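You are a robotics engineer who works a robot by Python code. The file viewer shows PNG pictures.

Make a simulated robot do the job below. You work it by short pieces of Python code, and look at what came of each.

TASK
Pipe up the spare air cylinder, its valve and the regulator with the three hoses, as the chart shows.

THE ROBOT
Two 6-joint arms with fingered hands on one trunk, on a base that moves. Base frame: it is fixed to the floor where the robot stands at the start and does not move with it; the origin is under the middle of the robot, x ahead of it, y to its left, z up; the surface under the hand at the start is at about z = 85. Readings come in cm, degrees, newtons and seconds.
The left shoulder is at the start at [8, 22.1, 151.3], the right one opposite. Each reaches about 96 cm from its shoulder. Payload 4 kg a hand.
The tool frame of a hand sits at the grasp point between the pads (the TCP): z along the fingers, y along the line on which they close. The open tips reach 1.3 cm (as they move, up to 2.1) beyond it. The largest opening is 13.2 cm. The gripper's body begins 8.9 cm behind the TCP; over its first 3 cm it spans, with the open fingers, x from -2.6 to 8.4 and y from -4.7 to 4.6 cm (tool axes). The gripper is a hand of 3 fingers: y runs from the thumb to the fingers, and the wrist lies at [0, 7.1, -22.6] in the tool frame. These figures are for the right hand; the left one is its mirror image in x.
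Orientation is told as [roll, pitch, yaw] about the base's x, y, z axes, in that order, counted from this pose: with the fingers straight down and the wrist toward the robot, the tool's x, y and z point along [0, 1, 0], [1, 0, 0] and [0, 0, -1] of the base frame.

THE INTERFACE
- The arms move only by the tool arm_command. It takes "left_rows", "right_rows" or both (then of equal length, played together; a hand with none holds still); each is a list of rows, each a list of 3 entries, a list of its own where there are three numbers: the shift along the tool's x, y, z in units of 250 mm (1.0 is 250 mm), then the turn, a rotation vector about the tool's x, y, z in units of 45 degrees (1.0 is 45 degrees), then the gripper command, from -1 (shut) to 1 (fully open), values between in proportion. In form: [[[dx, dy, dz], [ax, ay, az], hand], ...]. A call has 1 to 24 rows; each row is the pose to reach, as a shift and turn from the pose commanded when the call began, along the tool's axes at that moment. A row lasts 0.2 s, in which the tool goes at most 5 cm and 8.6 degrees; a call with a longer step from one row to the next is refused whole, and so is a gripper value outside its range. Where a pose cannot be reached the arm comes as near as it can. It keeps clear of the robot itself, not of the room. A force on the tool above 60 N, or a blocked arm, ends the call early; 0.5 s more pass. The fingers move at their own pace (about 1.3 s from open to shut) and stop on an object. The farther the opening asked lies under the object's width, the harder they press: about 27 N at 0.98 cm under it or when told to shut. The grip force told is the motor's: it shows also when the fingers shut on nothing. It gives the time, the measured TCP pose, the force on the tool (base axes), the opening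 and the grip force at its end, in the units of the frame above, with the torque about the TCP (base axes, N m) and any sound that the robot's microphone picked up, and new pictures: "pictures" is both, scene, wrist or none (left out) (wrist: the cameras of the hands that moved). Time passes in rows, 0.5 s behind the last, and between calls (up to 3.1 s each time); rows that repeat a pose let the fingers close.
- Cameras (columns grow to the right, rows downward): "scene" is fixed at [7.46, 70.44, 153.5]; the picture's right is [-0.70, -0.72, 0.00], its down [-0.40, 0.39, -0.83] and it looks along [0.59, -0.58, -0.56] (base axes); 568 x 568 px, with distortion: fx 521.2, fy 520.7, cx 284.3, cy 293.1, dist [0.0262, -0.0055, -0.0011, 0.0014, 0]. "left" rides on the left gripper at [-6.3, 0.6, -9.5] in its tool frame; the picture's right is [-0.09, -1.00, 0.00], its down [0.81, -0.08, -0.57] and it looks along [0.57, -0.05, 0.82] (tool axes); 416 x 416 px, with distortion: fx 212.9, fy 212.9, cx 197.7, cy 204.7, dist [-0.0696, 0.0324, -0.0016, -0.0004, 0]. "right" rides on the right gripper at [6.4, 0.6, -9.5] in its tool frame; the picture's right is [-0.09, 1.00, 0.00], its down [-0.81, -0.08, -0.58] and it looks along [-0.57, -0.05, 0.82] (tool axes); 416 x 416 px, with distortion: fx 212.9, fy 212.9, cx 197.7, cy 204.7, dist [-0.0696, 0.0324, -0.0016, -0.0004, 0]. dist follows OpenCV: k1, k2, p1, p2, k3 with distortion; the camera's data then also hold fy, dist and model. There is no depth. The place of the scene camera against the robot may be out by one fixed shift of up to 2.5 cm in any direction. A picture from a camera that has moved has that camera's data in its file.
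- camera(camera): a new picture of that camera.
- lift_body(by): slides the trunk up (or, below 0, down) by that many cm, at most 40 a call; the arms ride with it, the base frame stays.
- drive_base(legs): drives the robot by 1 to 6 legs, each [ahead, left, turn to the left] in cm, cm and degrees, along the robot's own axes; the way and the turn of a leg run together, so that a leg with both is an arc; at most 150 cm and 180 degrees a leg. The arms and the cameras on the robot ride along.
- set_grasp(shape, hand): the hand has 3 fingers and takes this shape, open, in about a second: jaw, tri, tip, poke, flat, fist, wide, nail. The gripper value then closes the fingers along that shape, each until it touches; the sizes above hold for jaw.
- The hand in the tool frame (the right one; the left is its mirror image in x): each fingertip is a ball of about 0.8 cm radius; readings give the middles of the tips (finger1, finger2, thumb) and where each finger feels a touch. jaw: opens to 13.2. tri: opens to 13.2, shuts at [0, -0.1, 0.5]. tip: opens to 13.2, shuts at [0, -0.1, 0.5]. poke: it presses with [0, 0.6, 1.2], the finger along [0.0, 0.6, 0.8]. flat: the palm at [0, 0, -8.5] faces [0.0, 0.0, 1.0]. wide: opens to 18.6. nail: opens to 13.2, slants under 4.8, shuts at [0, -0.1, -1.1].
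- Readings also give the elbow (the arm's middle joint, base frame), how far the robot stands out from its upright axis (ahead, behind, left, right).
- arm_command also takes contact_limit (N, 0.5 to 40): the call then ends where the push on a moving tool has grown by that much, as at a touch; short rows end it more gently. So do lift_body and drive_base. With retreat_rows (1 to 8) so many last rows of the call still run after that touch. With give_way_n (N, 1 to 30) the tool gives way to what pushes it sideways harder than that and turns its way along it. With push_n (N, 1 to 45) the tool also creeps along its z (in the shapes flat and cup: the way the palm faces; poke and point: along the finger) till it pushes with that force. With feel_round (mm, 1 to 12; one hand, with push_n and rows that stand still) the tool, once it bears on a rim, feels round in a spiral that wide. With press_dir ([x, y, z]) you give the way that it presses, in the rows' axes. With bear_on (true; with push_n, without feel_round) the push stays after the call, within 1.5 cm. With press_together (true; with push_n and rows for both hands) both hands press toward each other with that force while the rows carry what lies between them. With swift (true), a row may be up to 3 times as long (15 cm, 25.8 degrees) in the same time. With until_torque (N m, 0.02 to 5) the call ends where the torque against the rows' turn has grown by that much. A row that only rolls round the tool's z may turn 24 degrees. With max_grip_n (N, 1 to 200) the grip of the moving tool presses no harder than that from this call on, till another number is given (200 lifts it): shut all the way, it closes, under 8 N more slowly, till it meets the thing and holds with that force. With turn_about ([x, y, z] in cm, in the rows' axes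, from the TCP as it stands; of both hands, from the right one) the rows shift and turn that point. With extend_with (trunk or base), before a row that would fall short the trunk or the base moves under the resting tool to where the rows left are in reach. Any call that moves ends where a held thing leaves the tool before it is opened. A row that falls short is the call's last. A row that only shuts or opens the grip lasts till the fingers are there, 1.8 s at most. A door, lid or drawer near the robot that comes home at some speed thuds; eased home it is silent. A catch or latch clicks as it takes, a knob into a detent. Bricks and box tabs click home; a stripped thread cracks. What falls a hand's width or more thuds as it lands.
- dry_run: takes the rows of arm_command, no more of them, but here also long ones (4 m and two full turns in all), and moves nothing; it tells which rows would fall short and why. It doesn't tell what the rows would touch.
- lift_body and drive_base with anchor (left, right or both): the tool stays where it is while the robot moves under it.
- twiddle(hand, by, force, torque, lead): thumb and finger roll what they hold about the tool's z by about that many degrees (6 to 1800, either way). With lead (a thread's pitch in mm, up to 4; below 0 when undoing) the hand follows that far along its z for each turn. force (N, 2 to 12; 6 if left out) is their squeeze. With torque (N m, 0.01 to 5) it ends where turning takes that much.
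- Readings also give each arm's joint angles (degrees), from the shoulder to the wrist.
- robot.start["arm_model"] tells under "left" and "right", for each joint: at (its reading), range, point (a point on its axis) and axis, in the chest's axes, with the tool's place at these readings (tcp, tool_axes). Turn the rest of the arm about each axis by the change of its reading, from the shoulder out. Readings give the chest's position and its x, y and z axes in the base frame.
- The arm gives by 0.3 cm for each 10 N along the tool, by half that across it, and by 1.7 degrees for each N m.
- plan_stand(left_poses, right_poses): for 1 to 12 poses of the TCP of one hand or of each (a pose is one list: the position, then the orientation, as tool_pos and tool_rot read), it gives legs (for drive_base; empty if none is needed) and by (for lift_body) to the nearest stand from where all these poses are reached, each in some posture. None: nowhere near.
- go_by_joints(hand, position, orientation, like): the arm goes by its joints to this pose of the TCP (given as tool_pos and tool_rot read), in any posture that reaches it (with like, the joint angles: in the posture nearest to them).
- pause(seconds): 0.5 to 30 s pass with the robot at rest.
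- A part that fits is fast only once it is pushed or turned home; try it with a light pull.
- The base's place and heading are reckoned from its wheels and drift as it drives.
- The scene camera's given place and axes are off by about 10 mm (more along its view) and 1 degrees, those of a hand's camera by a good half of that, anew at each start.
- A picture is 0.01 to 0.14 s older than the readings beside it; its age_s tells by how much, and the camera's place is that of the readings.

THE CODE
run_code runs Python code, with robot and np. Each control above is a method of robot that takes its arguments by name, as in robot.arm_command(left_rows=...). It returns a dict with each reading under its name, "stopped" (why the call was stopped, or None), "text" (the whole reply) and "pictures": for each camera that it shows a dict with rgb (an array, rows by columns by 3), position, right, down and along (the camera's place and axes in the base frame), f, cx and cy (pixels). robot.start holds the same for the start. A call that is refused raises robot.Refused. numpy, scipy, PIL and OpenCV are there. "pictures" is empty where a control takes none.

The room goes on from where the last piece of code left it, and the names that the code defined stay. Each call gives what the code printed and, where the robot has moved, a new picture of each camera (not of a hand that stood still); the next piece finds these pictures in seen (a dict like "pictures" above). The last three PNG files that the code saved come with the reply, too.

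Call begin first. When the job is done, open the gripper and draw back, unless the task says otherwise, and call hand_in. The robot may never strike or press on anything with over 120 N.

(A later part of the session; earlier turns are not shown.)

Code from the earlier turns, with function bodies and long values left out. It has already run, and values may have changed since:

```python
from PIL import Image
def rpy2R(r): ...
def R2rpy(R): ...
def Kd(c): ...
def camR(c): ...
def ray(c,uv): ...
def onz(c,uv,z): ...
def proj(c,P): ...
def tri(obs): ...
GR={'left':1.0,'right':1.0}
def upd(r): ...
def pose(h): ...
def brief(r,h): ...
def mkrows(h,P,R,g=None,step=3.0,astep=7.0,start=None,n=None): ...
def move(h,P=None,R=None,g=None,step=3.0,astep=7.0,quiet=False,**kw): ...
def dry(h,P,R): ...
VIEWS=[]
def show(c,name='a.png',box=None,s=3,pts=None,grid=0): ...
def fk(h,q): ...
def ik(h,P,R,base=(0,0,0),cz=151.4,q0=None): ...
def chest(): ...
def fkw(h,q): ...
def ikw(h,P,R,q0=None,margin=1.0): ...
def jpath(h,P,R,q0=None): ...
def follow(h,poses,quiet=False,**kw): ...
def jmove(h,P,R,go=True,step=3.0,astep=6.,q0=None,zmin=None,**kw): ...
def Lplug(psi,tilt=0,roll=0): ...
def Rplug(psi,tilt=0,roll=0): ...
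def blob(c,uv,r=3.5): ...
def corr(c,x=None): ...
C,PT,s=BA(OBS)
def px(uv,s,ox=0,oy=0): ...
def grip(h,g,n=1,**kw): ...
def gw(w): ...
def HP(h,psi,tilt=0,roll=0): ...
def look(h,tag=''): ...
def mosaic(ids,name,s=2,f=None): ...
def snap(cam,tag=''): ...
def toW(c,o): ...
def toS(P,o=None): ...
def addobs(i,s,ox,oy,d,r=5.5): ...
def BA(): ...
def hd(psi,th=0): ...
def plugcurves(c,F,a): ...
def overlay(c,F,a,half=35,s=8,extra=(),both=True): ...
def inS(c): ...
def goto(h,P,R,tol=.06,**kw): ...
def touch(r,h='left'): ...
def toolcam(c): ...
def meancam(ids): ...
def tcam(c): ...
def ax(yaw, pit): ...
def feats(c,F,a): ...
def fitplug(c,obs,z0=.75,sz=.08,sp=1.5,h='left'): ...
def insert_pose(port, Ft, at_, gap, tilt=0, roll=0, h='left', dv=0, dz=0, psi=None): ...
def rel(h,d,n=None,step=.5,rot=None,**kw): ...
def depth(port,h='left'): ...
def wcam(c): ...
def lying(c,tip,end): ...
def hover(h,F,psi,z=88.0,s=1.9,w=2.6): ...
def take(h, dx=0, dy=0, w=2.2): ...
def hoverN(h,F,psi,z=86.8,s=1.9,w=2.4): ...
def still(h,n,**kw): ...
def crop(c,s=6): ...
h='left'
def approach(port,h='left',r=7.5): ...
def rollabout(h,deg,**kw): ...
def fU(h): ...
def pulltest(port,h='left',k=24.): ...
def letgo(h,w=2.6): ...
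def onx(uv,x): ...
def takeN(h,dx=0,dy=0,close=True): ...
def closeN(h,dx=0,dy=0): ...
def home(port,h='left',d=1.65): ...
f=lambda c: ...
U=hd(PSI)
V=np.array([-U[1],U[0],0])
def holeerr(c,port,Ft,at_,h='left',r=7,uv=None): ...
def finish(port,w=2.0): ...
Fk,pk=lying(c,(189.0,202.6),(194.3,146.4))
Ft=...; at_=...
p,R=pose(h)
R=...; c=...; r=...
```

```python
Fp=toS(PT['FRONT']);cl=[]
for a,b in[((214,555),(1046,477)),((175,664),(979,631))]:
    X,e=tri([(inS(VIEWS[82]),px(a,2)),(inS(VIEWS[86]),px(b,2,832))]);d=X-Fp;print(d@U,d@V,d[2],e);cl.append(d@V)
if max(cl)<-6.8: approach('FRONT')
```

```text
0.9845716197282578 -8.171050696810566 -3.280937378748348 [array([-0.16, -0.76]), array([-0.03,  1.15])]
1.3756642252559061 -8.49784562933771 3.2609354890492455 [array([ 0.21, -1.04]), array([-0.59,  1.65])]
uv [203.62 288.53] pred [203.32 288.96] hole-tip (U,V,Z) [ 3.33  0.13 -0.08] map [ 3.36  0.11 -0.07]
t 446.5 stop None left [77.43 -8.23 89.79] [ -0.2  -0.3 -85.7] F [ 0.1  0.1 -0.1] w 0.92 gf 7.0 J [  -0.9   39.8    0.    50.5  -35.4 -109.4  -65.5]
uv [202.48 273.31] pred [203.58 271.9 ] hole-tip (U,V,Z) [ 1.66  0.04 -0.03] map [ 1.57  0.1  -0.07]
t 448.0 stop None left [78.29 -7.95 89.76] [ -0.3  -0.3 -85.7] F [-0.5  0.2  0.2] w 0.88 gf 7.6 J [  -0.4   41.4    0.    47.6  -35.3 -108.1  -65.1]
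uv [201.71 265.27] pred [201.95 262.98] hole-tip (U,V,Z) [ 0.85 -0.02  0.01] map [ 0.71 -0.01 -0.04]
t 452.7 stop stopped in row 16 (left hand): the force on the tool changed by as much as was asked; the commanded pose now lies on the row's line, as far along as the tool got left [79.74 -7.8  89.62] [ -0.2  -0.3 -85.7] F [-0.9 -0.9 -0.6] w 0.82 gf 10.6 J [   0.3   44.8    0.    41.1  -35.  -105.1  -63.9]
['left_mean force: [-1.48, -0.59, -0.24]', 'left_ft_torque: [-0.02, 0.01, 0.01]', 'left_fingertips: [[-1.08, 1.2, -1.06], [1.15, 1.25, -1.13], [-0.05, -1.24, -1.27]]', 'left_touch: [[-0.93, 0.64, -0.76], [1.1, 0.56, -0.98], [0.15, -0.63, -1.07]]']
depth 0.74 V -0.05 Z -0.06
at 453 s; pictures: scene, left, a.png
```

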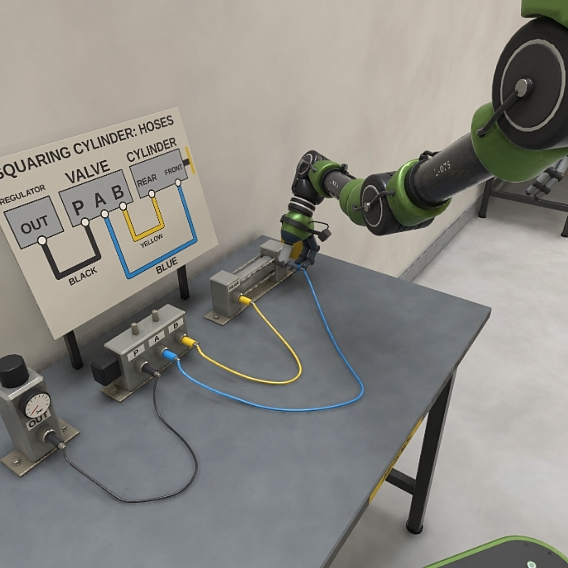

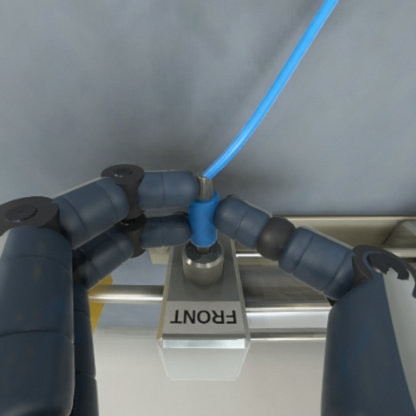

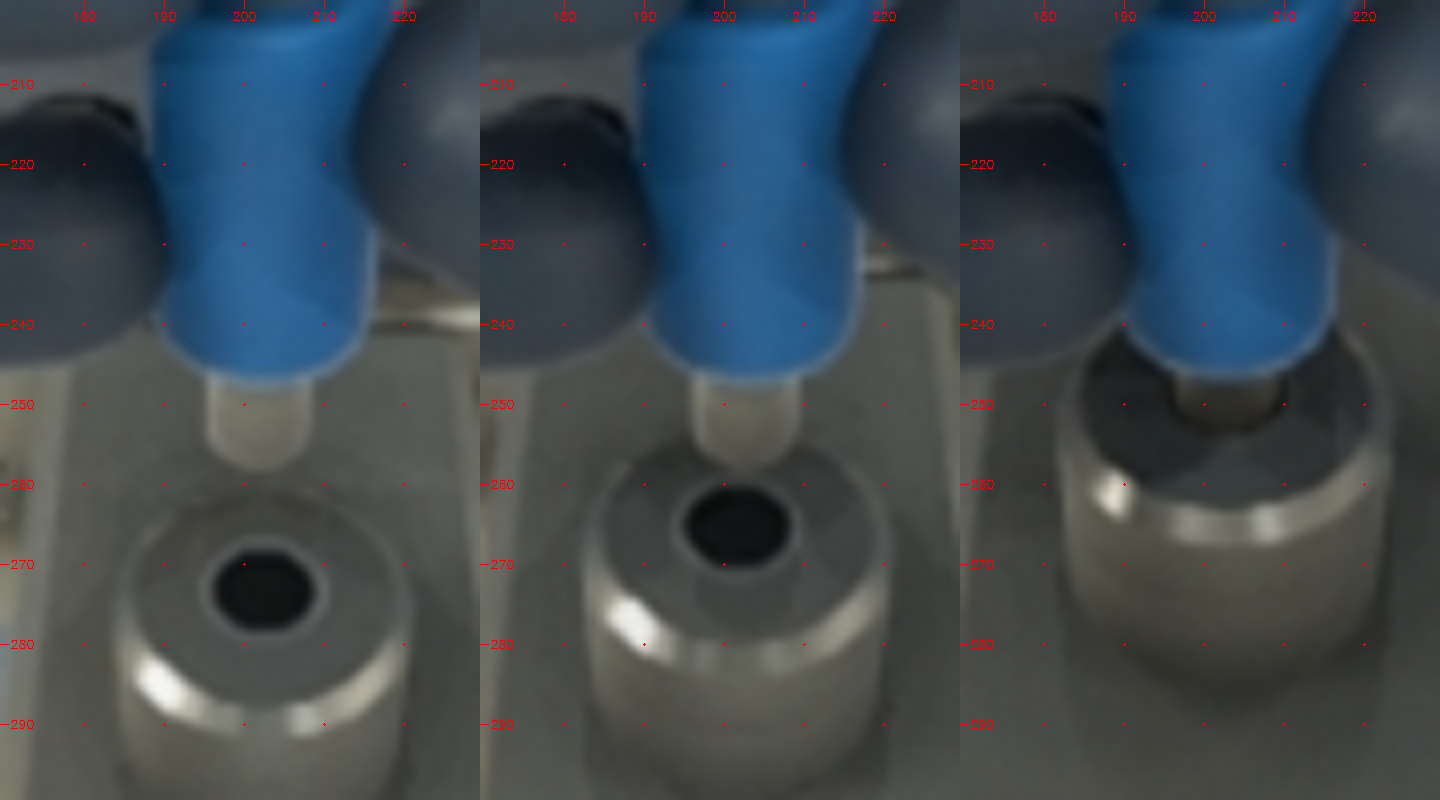

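```python
finish('FRONT',2.4)
```

```text
t 454.2 stop None left [79.75 -7.8  89.66] [ -0.3  -0.3 -85.7] F [-2.2  0.  -1.5] w 0.88 gf 23.6 J [   0.3   44.9    0.    41.   -34.9 -105.2  -63.9]
['left_mean force: [-2.25, -0.13, -1.4]', 'left_ft_torque: [0.02, 0.0, 0.04]', 'left_fingertips: [[-1.08, 1.2, -1.06], [1.15, 1.25, -1.13], [-0.04, -1.08, -1.38]]', 'left_touch: [[-0.97, 0.62, -0.77], [1.09, 0.68, -1.0], [0.08, -0.55, -1.2]]']
t 459.2 stop None left [80.67 -7.45 89.68] [ -0.3  -0.2 -85.9] F [-17.   -0.8  -0.1] w 0.87 gf 23.5 J [   0.9   49.1    0.    32.5  -34.6 -101.5  -62.2]
['left_ft_torque: [-0.01, -0.22, 0.0]', 'left_fingertips: [[-1.08, 1.2, -1.06], [1.15, 1.25, -1.13], [0.08, -1.11, -1.57]]', 'left_touch: [[-0.91, 0.66, -0.89], [1.11, 0.73, -0.97], [0.11, -0.45, -1.14]]', 'heard: snap']
depth 1.72 V 0.13 Z -0.04
t 461.4 stop None left [80.63 -7.45 89.69] [ -0.2  -0.3 -85.7] F [-5.7 -1.  -0.3] w 0.86 gf 23.4 J [   0.8   47.8    0.    35.5  -34.8 -102.6  -62.7]
pull -5.4
t 463.0 stop None left [80.53 -7.55 89.57] [ -0.2  -0.4 -85.7] F [ 5.3  0.9 -3.3] w 0.87 gf 24.1 J [   0.7   46.7    0.    37.8  -34.9 -103.6  -63.3]
pull 5.5
depth 1.55 V 0.07 Z -0.15
t 464.2 stop None left [80.53 -7.54 89.59] [ -0.3  -0.3 -85.8] F [ 2.8 -0.6 -2.8] w 0.86 gf 23.2 J [   0.8   47.     0.    37.2  -34.8 -103.4  -63.3]
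t 466.6 stop None left [80.61 -7.55 89.71] [ -0.2  -0.4 -85.7] F [0.3 0.5 0.2] w 2.41 gf 0.0 J [   0.8   47.     0.    37.3  -34.9 -103.4  -63.3]
t 468.3 stop None left [79.46 -7.69 92.76] [ -0.2  -0.4 -85.7] F [-0.9 -0.1 -0.4] w 2.41 gf 0.1 J [   0.4   43.4    0.    48.9  -36.2 -110.2  -67.8]
t 469.3 stop None left [77.36 -8.09 94.23] [ -0.2  -0.4 -85.8] F [-0.3  0.2  0.9] w 2.41 gf 0.0 J [  -0.9   39.4    0.    58.5  -37.3 -115.5  -70.5]
at 470 s; pictures: scene, left, a.png, b.png
```

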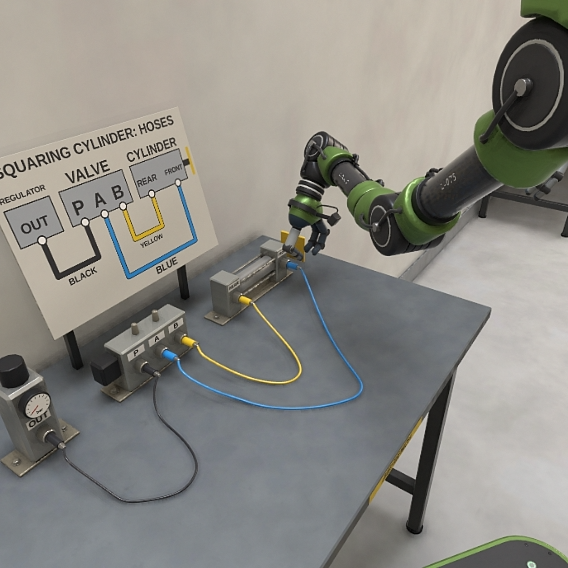

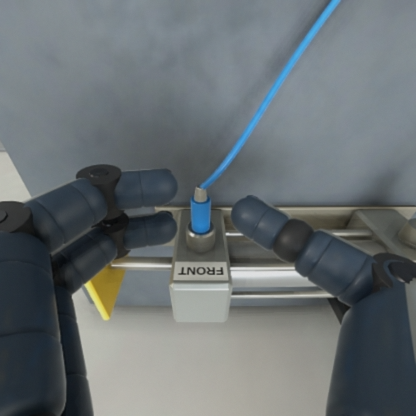

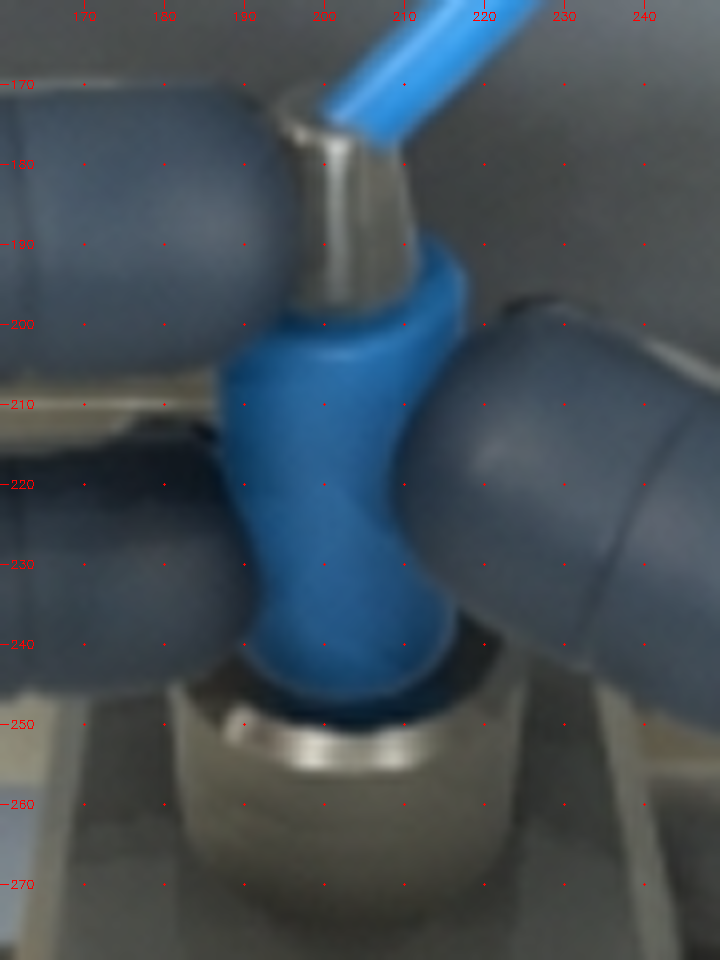

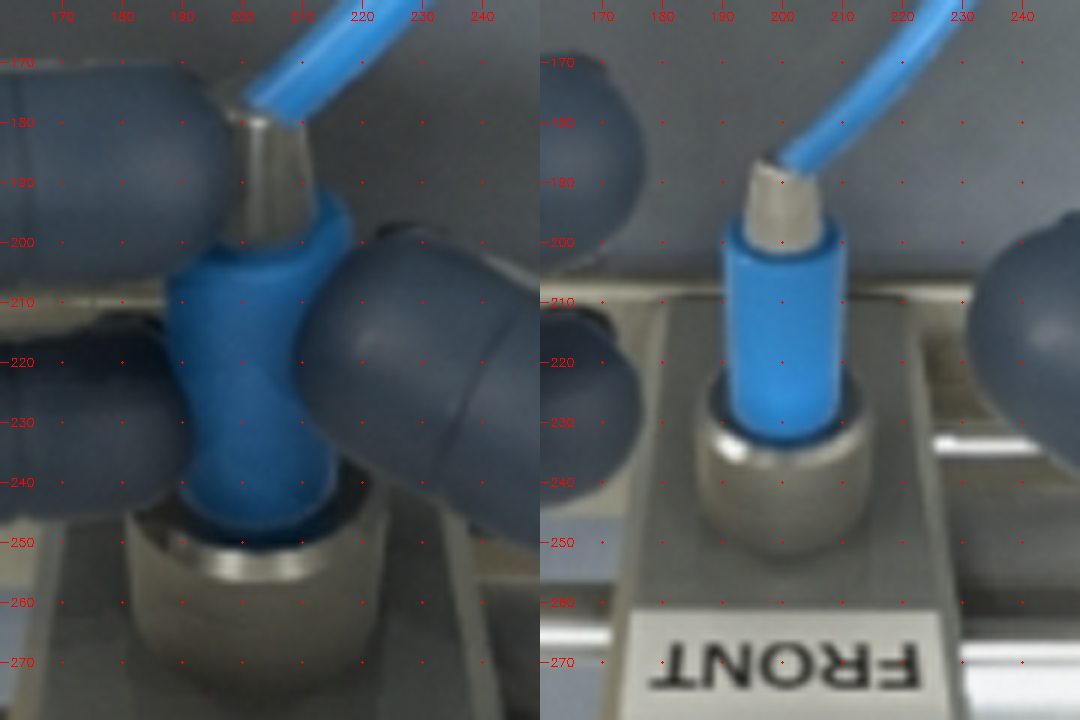

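```python
jmove('left',[70,-2,100],Lplug(-35,5),zmin=93)
GR['left']=1;upd(robot.set_grasp(shape='jaw',hand='left'))
ims=[]
for P,R in [([71,14,103],Lplug(-70,5)),([67,40,103],Lplug(-55,5)),([62,52,103],Lplug(-10,0))]:
    if jmove('left',P,R,zmin=98) is not None: ims.append(look('left')['id'])
mosaic(ims,'a.png')
```

```text
t 472.0 stop None left [70.19 -1.98 99.92] [   4.6   -0.2 -124.8] F [-0.6 -0.5  0.5] w 2.41 gf 0.2 J [   1.    16.8    0.   105.1  -39.8 -104.8 -114.9]
t 475.6 stop None left [ 71.06  13.78 102.97] [   5.3    0.2 -160.1] F [-0.5  0.2  0.2] w 13.14 gf 0.0 J [  27.1   12.     0.   117.4   -7.9  -89.5 -162.3]
q [  58.49   17.73    0.    108.94    0.1   -86.44 -171.  ] err 1.77 n 10 min [ 67.34  13.77 102.93] max [ 71.42  39.48 103.  ]
t 479.7 stop None left [ 61.92  52.17 103.04] [ -0.2   0.  -99.8] F [-0.3 -0.3  0.4] w 13.14 gf 0.0 J [  66.9   24.6    0.    98.7  -23.9  -90.1 -148.2]
at 480 s; pictures: scene, left, a.png
```

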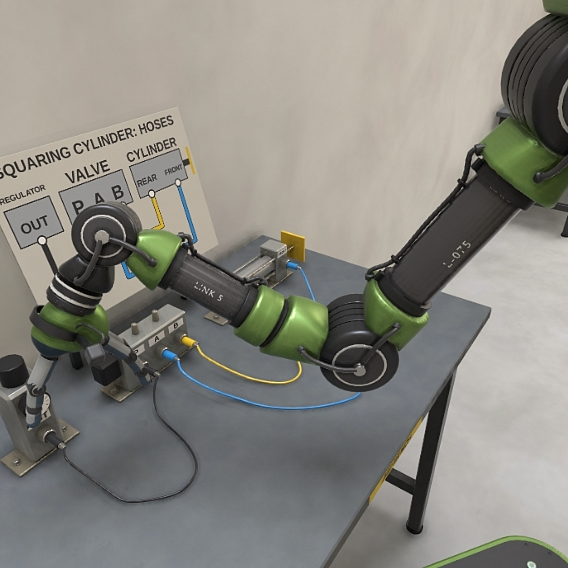

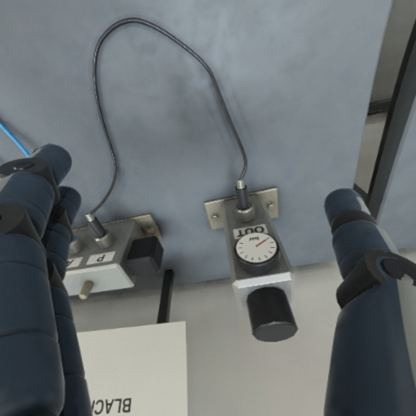

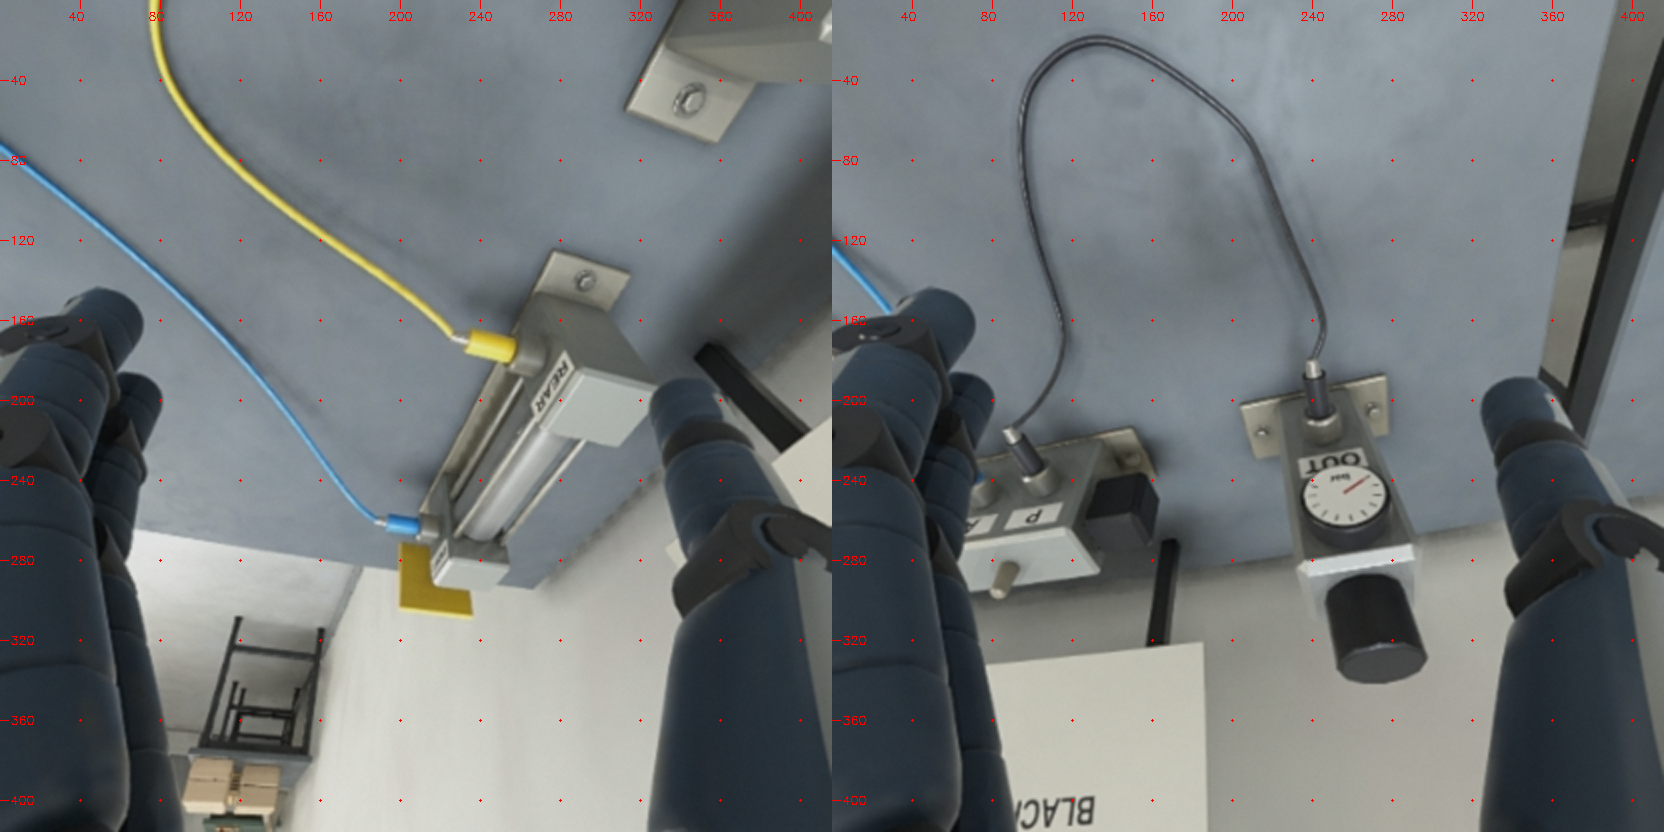

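```python
ims=[]
if jmove('left',[69,32,103],Lplug(-25,-5),zmin=98) is not None: show(look('left'),'a.png',(120,120,340,300),s=5)
jmove('left',[56,-2,106],Lplug(-40,25),zmin=100)
grip('right',1.0)
r=upd(robot.lift_body(by=8));brief(r,'left');brief(r,'right')
upd(robot.pause(seconds=2));show(snap('scene'),'b.png',(0,100,420,520),s=3)
```

```text
t 482.3 stop None left [ 68.92  32.   102.92] [  -4.8    0.  -115.3] F [0.  0.6 0.6] w 13.14 gf 0.0 J [  41.2   19.5    0.   106.6  -32.3  -98.5 -145.4]
t 486.5 stop None left [ 56.13  -1.92 106.07] [  24.8   -0.2 -130. ] F [ 0.1  0.4 -0.2] w 13.14 gf 0.0 J [  -7.2   -8.3    0.   143.6  -37.6 -102.3 -107.4]
t 488.7 stop None left [ 56.03  -2.   113.92] [  24.8   -0.2 -130. ] F [-0.4  0.8  0.1] w 13.14 gf 0.1 J [  -7.1   -8.4    0.   143.5  -37.5 -102.1 -107.3]
t 488.7 stop None right [ 46.89 -50.37 116.39] [-29.9   0.3 124.2] F [-0.4  0.1  0.2] w 13.16 gf 0.0 J [  12.7   11.     0.   124.1    9.9  -87.2 -147.7]
at 491 s; pictures: scene, right, left, a.png, b.png
```

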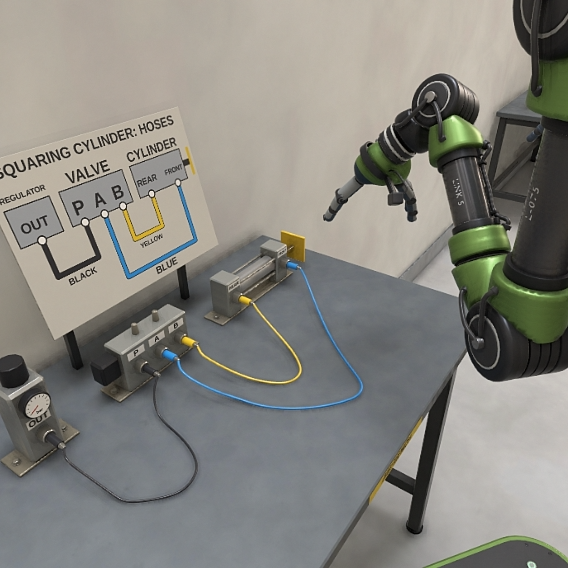

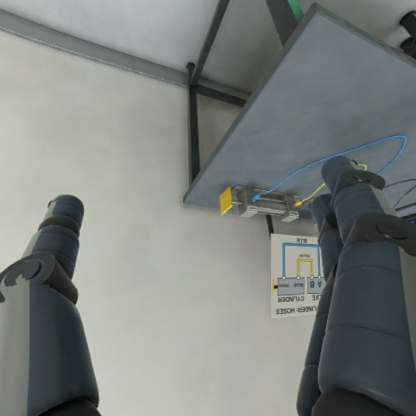

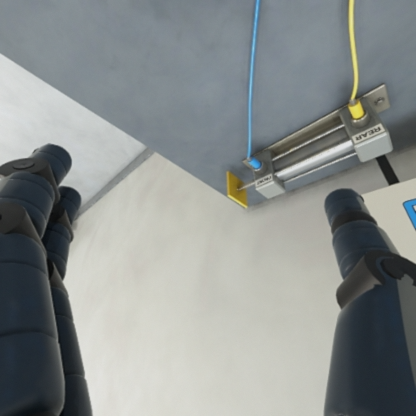

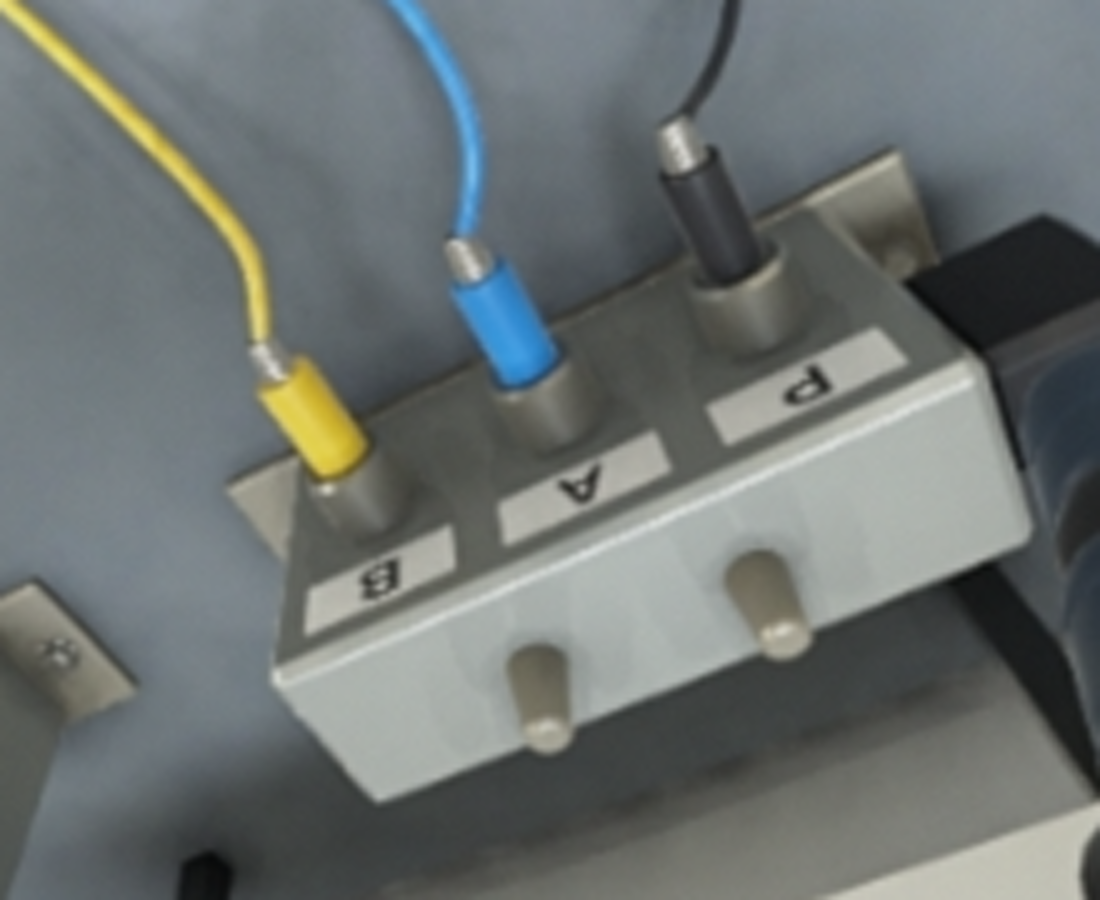

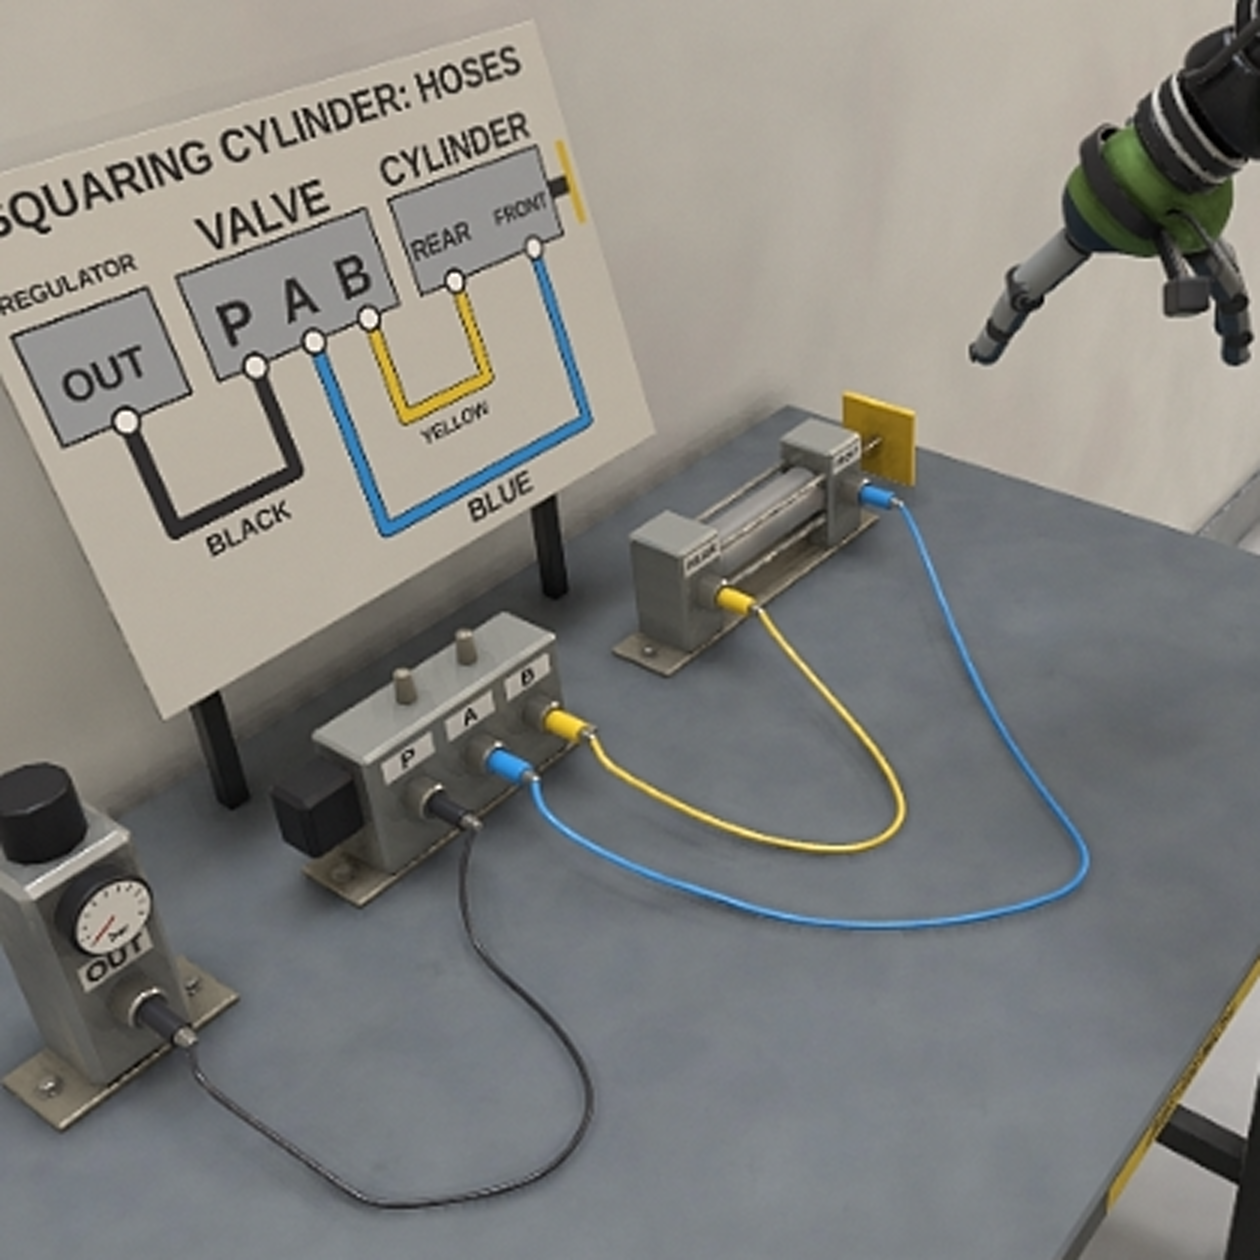

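Request:
hand_in()

```text
Handed in.
```

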